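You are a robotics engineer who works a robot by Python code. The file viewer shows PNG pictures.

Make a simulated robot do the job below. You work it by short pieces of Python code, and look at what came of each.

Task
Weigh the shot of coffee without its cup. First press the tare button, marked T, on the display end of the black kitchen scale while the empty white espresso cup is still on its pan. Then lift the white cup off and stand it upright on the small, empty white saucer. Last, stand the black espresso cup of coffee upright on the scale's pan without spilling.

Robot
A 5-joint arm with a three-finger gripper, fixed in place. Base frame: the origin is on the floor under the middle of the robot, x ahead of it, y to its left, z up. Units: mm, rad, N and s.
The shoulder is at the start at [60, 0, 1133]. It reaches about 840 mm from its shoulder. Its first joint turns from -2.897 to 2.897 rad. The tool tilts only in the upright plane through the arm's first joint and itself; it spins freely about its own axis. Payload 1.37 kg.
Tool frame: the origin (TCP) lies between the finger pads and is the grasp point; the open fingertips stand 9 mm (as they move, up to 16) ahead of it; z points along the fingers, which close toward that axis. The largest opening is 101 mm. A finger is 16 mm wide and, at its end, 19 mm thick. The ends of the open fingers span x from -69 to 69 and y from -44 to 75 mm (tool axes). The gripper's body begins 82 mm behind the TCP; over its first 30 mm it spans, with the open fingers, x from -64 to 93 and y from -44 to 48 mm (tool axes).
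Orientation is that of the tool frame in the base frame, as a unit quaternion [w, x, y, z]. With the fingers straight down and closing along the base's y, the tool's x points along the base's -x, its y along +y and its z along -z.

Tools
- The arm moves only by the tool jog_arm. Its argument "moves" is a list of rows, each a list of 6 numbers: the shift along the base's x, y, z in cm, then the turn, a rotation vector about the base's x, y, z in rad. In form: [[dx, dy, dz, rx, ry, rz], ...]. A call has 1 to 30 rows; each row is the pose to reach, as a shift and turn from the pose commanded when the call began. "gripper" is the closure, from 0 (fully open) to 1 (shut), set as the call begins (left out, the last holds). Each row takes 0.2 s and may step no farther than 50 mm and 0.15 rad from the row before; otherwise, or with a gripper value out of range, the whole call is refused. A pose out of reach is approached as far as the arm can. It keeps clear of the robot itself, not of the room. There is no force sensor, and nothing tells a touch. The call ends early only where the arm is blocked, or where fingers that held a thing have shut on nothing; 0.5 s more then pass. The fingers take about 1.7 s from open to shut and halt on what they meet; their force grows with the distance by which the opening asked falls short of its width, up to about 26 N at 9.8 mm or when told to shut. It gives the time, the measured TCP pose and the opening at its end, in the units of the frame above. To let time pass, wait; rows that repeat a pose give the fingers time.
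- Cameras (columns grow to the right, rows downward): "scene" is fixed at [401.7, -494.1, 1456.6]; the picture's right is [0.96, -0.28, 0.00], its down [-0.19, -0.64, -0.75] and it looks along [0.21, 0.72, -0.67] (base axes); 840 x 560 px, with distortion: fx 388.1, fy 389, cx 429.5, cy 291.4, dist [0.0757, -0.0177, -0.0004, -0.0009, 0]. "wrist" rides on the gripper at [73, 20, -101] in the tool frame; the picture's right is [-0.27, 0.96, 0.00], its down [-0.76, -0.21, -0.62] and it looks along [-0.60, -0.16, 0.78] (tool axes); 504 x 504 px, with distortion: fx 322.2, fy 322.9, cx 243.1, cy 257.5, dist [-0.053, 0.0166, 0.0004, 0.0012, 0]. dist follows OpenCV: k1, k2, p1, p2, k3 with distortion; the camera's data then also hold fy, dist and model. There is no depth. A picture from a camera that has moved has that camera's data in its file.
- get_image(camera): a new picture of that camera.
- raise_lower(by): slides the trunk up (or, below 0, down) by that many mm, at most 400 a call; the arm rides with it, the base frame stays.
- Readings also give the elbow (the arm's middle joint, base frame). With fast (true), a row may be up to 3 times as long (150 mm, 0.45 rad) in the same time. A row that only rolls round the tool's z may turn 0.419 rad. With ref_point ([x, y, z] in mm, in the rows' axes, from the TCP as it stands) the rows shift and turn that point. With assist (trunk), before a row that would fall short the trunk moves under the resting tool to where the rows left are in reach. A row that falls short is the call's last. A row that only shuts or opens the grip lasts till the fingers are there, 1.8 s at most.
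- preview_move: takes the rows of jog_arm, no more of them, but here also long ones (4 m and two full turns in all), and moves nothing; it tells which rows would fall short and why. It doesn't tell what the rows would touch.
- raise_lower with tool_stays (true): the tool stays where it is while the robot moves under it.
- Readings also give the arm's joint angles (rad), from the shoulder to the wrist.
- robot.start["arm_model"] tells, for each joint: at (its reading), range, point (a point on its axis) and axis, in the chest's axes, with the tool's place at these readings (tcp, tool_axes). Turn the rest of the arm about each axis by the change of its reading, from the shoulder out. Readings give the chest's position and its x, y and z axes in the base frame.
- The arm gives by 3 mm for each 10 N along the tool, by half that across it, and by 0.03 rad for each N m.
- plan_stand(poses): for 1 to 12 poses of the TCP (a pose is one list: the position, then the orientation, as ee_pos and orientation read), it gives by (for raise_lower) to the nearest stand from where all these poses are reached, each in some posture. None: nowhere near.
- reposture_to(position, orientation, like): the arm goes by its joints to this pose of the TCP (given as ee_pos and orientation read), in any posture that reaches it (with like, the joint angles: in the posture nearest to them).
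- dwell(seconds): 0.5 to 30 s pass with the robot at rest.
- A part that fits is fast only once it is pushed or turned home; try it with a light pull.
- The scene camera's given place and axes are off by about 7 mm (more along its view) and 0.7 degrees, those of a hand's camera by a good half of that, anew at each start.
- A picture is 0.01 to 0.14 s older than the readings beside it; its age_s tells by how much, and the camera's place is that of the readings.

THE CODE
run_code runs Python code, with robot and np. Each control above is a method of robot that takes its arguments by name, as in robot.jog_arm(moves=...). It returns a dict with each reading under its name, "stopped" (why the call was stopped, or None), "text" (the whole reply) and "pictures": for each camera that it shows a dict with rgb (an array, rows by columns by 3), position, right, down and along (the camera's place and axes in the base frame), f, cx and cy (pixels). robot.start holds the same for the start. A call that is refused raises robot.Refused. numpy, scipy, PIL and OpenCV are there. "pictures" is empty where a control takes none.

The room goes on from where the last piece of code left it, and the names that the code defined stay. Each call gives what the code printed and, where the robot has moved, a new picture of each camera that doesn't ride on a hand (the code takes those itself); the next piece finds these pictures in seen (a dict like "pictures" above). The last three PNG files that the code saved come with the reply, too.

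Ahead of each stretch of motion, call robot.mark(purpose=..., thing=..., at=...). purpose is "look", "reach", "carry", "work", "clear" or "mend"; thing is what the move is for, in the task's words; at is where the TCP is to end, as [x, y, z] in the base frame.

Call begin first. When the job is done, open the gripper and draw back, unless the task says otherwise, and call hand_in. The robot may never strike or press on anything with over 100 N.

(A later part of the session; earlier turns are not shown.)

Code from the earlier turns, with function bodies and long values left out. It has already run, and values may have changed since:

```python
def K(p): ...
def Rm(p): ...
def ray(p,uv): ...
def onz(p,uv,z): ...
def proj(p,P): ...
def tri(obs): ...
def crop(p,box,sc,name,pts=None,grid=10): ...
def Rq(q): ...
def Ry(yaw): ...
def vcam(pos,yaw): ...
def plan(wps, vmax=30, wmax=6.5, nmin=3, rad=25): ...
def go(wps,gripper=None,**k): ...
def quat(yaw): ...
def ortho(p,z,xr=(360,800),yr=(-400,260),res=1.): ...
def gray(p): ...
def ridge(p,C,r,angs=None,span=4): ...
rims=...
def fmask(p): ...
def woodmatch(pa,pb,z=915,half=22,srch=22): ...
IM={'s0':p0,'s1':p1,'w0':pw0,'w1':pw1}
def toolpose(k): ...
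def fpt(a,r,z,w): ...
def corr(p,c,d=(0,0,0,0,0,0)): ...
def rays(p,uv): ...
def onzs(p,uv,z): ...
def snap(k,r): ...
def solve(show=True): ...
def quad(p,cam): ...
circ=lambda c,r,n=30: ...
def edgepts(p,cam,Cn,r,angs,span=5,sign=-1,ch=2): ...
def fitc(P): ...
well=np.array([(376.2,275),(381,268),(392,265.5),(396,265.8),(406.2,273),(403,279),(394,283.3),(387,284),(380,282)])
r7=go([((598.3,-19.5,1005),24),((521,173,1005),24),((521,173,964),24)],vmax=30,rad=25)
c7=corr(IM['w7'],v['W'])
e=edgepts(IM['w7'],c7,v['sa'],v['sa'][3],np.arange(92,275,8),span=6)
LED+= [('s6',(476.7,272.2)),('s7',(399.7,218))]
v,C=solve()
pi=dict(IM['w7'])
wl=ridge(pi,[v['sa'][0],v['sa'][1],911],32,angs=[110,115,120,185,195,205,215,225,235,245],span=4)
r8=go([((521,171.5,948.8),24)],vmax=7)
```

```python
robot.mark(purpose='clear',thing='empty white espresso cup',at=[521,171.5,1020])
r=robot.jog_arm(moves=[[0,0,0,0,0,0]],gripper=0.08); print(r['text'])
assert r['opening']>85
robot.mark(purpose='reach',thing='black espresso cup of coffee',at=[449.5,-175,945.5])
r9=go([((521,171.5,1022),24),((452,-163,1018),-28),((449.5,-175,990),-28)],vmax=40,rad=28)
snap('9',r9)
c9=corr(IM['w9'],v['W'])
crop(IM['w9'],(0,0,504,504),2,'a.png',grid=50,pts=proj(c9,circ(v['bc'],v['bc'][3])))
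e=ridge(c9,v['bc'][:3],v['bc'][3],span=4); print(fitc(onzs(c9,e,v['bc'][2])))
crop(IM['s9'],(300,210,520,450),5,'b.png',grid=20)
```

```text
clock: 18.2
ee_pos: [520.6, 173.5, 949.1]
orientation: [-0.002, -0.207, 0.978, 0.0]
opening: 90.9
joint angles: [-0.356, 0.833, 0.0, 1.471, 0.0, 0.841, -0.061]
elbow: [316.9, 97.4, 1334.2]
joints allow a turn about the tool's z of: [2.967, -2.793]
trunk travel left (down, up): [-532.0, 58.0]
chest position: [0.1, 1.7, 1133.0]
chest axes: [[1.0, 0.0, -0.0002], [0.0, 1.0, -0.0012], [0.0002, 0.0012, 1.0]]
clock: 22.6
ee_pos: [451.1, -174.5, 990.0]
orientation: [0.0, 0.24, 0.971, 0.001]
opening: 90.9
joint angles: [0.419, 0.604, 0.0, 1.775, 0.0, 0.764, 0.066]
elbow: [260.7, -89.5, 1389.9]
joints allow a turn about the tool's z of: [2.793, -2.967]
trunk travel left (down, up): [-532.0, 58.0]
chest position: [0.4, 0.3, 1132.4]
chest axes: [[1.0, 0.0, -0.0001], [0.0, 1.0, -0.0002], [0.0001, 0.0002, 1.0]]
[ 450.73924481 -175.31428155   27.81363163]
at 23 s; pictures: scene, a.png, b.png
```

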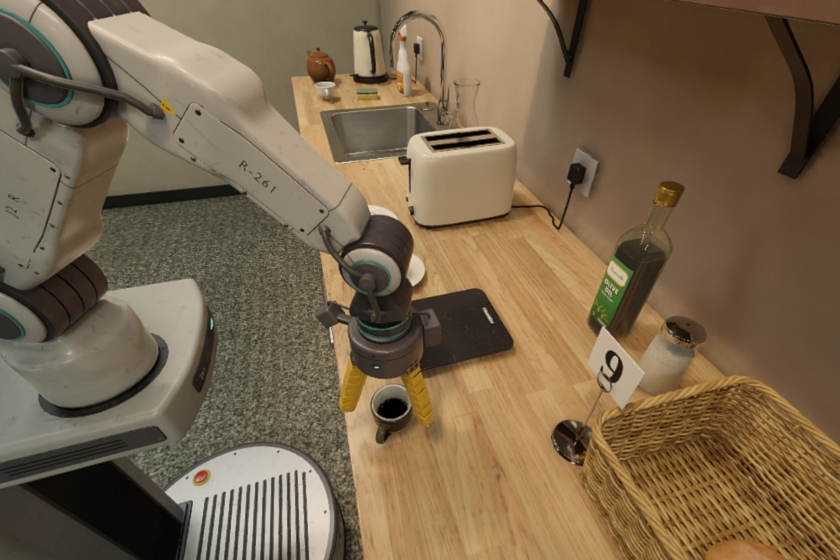

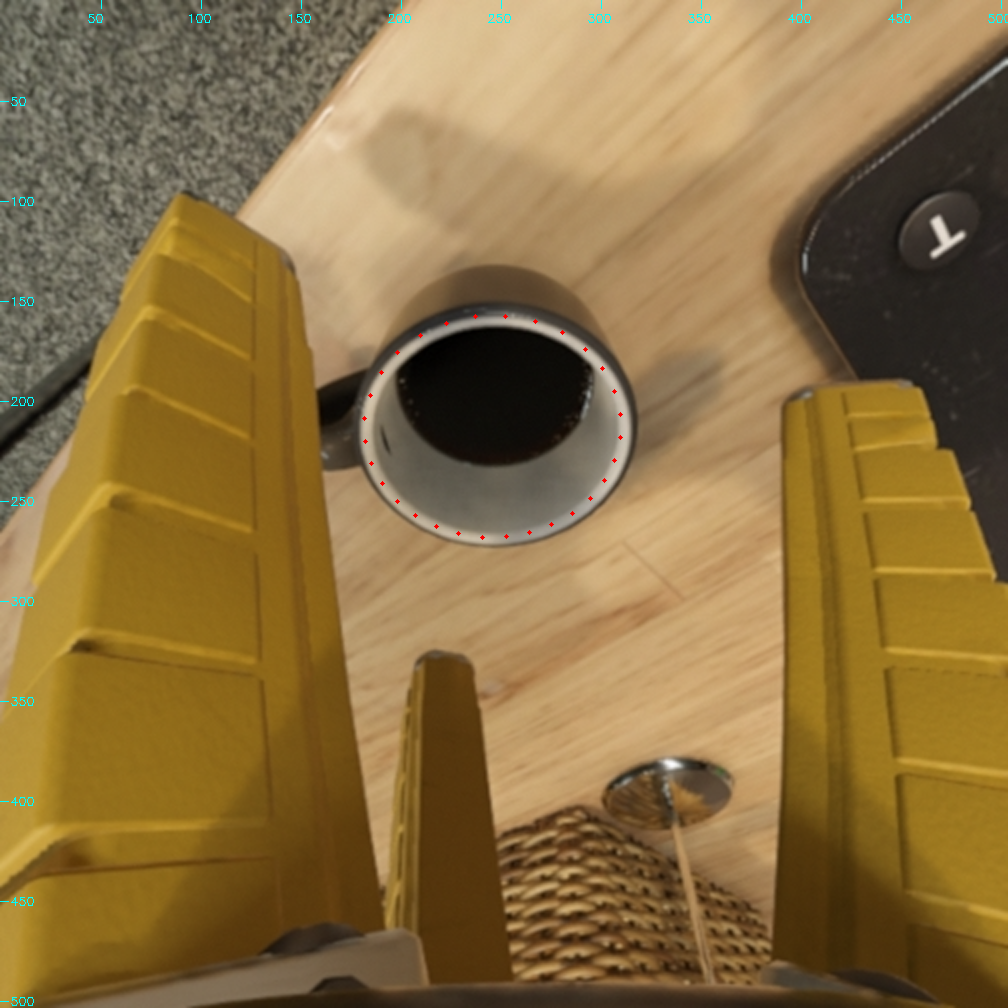

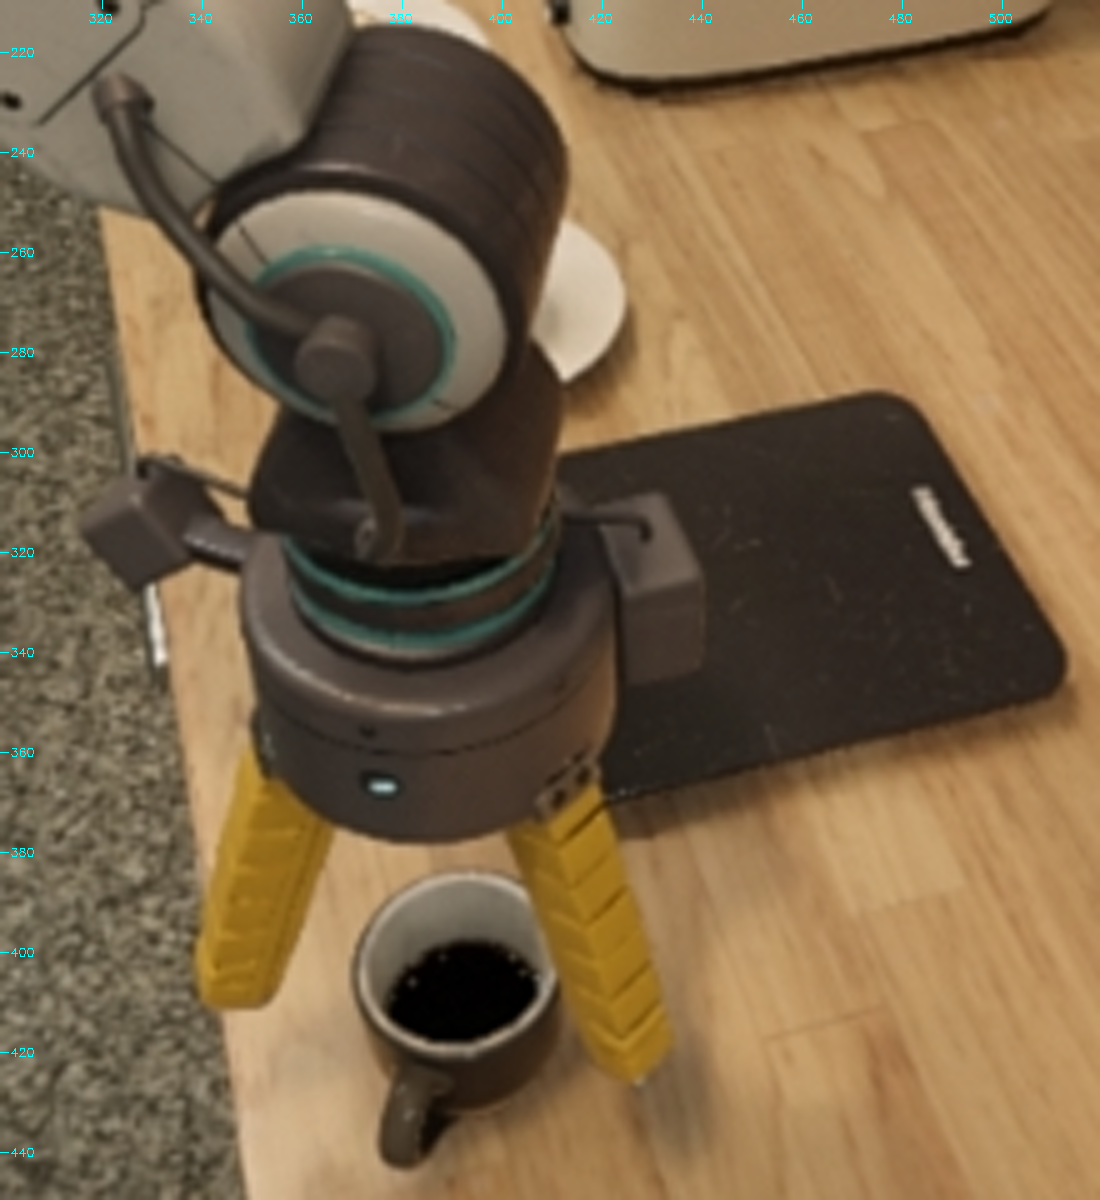

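```python
robot.mark(purpose='reach',thing='black espresso cup of coffee',at=[449.3,-175.4,946.5])
r=go([((449.3,-175.4,946.5),-28)],vmax=18)
r10=robot.jog_arm(moves=[[0,0,0,0,0,0]],gripper=0.52); print(r10['text'])
snap('10',r10)
crop(IM['w10'],(0,0,504,504),2,'a.png',grid=50)
crop(IM['s10'],(320,330,470,460),7,'b.png')
```

```text
clock: 23.6
ee_pos: [448.5, -175.5, 947.7]
orientation: [-0.001, 0.24, 0.971, 0.001]
opening: 90.9
joint angles: [0.424, 0.684, 0.0, 1.813, 0.0, 0.646, 0.061]
elbow: [276.8, -100.6, 1373.7]
joints allow a turn about the tool's z of: [2.793, -2.967]
trunk travel left (down, up): [-532.0, 58.0]
chest position: [0.4, 0.2, 1132.4]
chest axes: [[1.0, 0.0, -0.0001], [0.0, 1.0, -0.0002], [0.0001, 0.0002, 1.0]]
clock: 24.8
ee_pos: [448.1, -176.4, 948.1]
orientation: [-0.001, 0.24, 0.971, 0.001]
opening: 56.2
joint angles: [0.426, 0.684, 0.0, 1.815, 0.0, 0.644, 0.059]
elbow: [276.8, -100.6, 1373.7]
joints allow a turn about the tool's z of: [2.793, -2.967]
trunk travel left (down, up): [-532.0, 58.0]
chest position: [0.4, 0.2, 1132.3]
chest axes: [[1.0, 0.0, -0.0001], [0.0, 1.0, -0.0002], [0.0001, 0.0002, 1.0]]
at 25 s; pictures: scene, a.png, b.png
```

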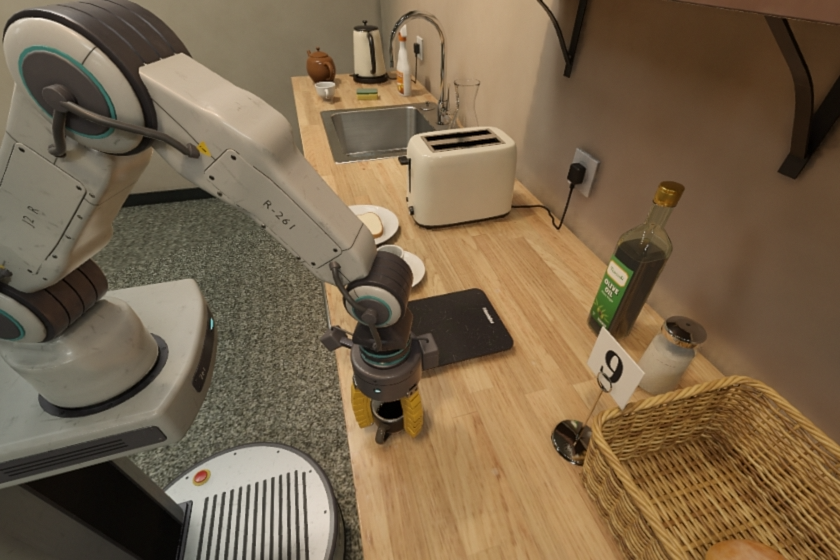

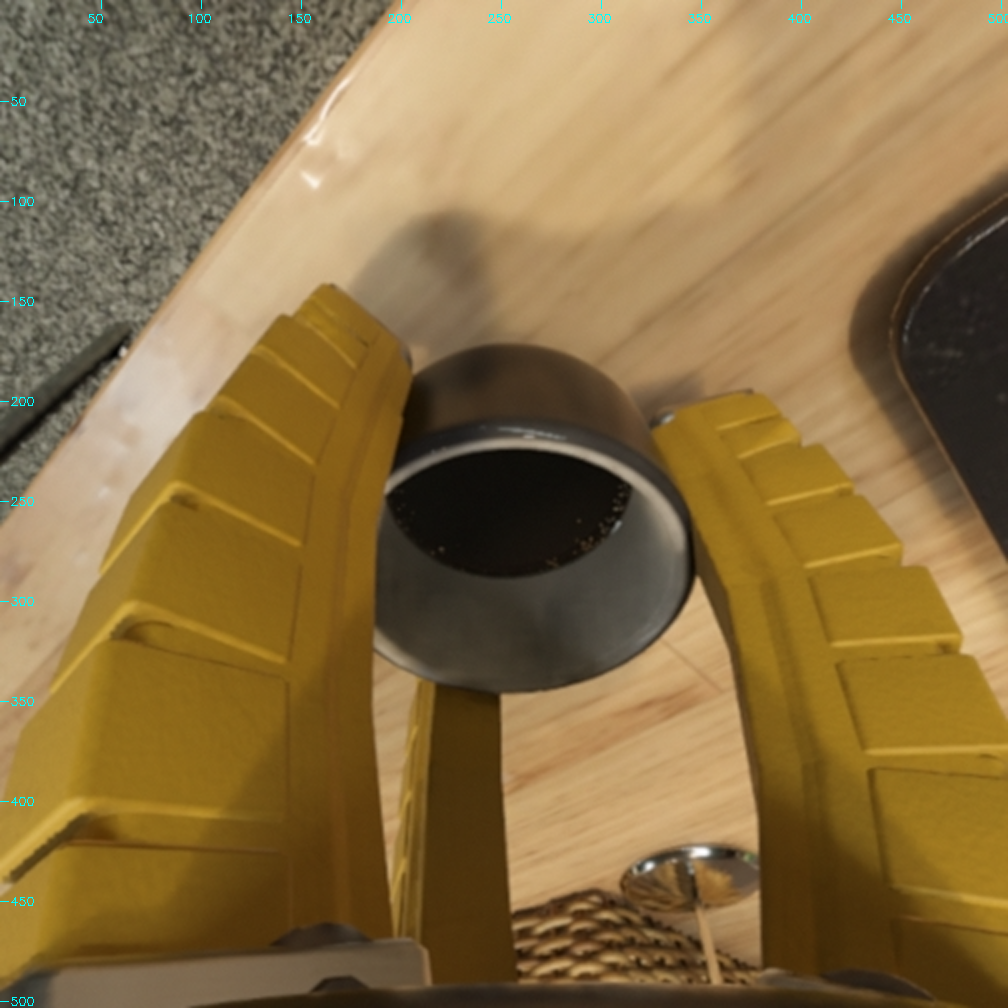

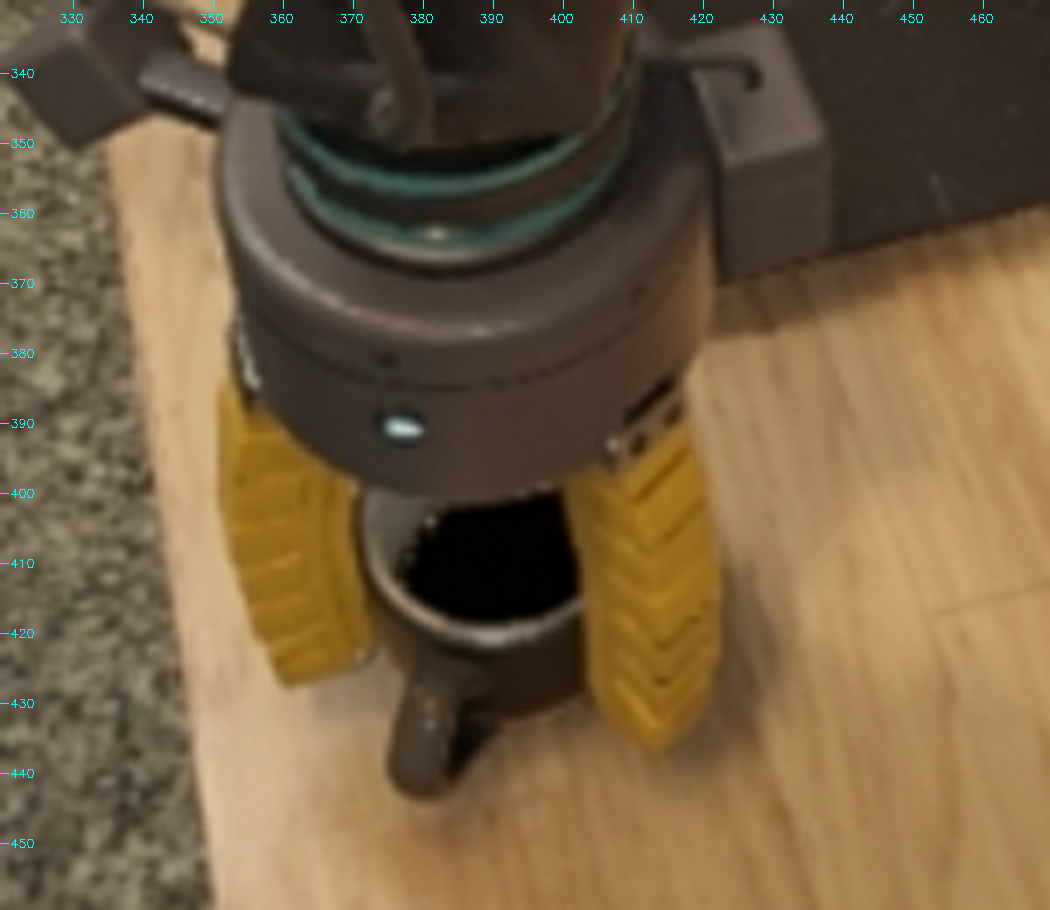

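```python
robot.mark(purpose='carry',thing="black espresso cup of coffee to the scale's pan",at=[598,-19,963.5])
r11=go([((449.3,-175.4,998),-28),((598,-19,998),-28),((598,-19,963.5),-28)],vmax=20,rad=25)
snap('11',r11)
crop(IM['w11'],(0,0,504,504),2,'a.png',grid=50)
crop(IM['s11'],(345,230,525,385),6,'b.png')
```

```text
clock: 29.4
ee_pos: [597.9, -17.4, 964.9]
orientation: [0.0, 0.24, 0.971, 0.0]
opening: 55.7
joint angles: [0.035, 0.942, 0.0, 1.157, 0.0, 1.044, 0.452]
elbow: [354.7, -9.7, 1302.8]
joints allow a turn about the tool's z of: [2.443, -3.316]
trunk travel left (down, up): [-532.0, 58.0]
chest position: [0.6, 0.8, 1132.5]
chest axes: [[1.0, 0.0, -0.0002], [0.0, 1.0, -0.0007], [0.0002, 0.0007, 1.0]]
at 29 s; pictures: scene, a.png, b.png
```

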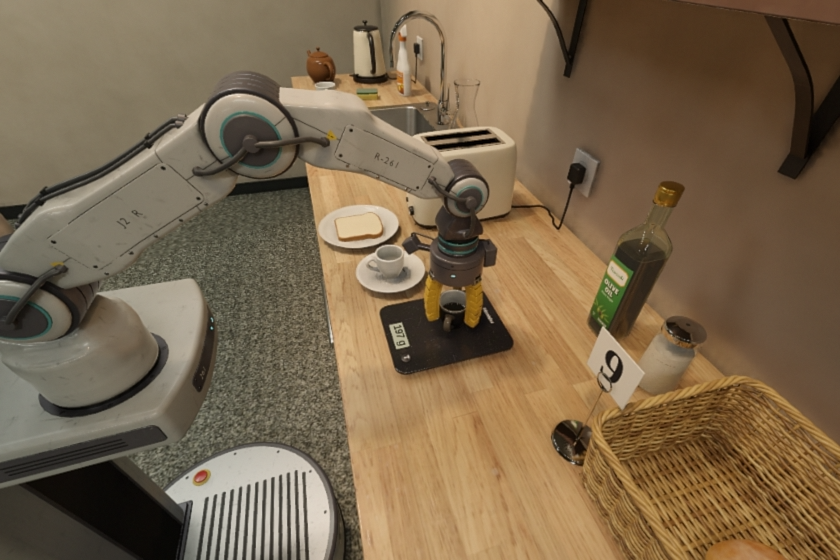

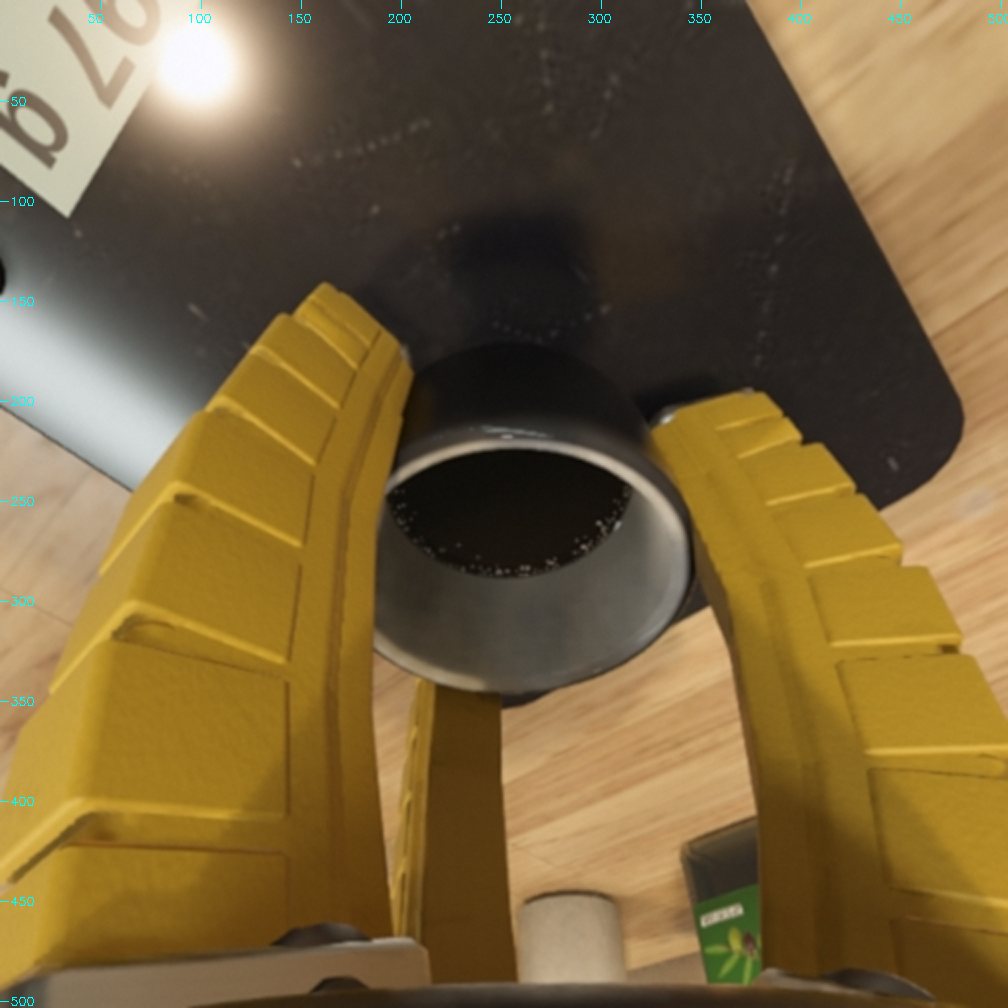

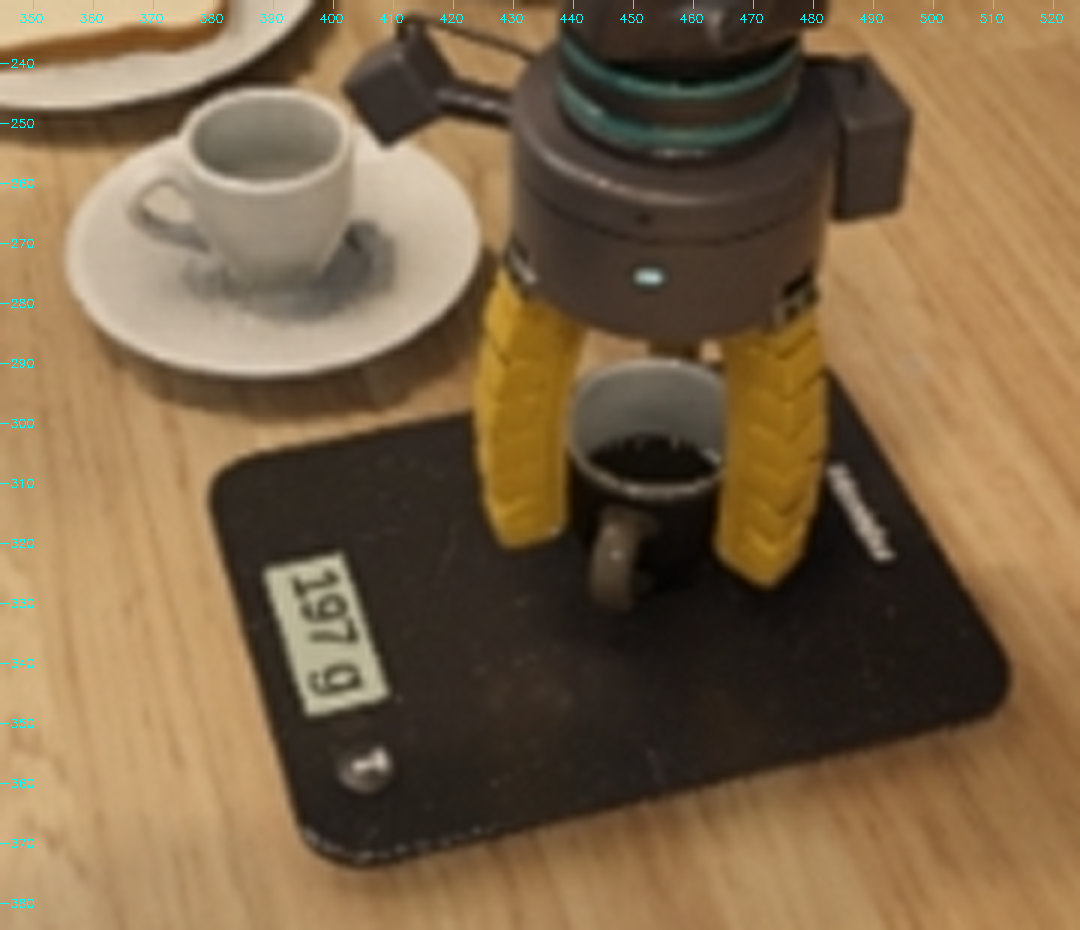

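```python
robot.mark(purpose='clear',thing='black espresso cup of coffee',at=[540,-19,1110])
r=robot.jog_arm(moves=[[0,0,0,0,0,0]],gripper=0.0); print(r['opening'])
assert r['opening']>85
r12=go([((598,-19,1045),-28),((540,-19,1110),-28)],vmax=32,rad=25)
snap('12',r12)
crop(IM['w12'],(0,0,504,504),2,'a.png',grid=50)
crop(IM['s12'],(330,210,540,450),5,'b.png',grid=20)
```

```text
98.6
clock: 33.0
ee_pos: [540.1, -17.6, 1110.5]
orientation: [-0.001, 0.24, 0.971, 0.001]
opening: 98.6
joint angles: [0.038, 0.597, 0.0, 1.285, 0.0, 1.264, 0.449]
elbow: [278.3, -8.1, 1391.0]
joints allow a turn about the tool's z of: [2.443, -3.316]
trunk travel left (down, up): [-532.0, 58.0]
chest position: [0.5, 0.7, 1132.4]
chest axes: [[1.0, 0.0, -0.0002], [0.0, 1.0, -0.0006], [0.0002, 0.0006, 1.0]]
at 33 s; pictures: scene, a.png, b.png
```

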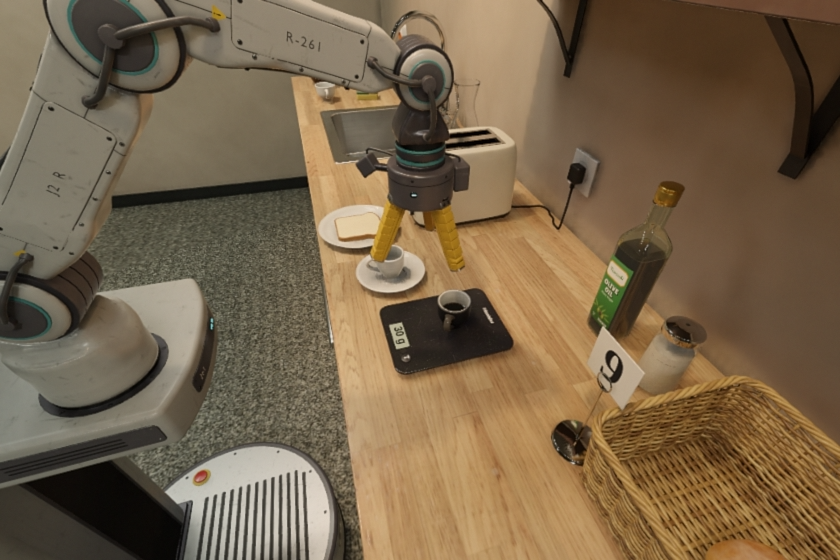

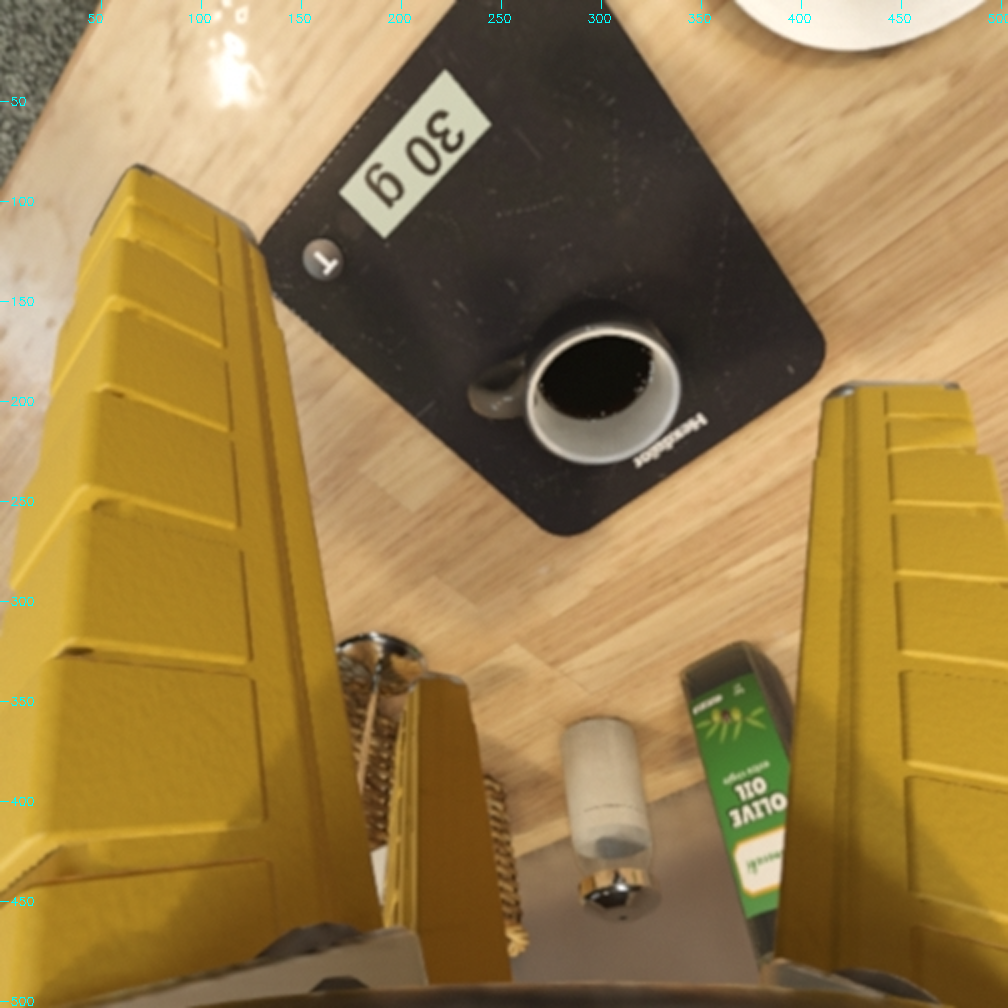

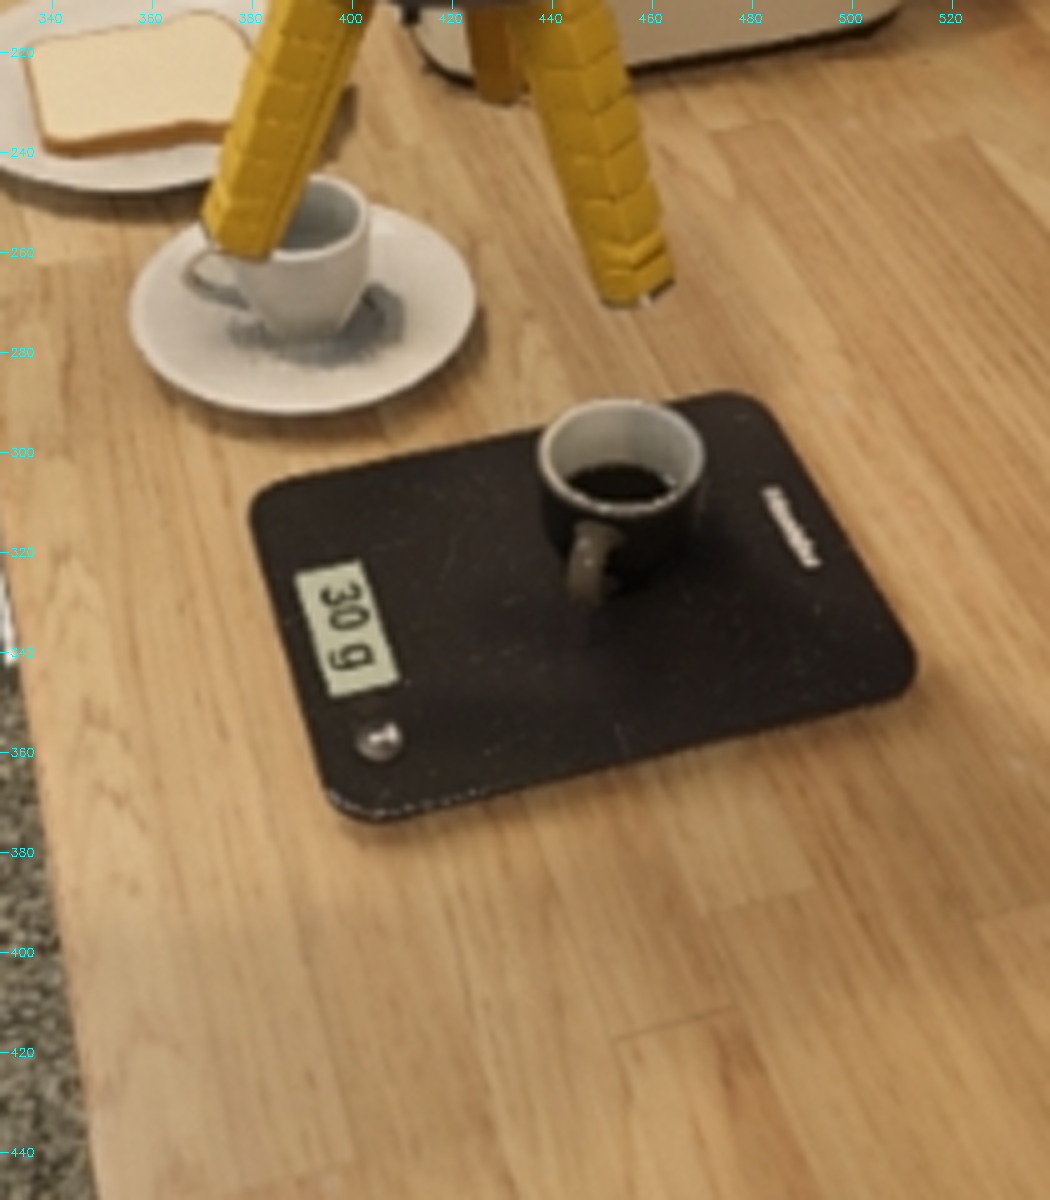

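Request:
hand_in()

```text
Handed in.
```

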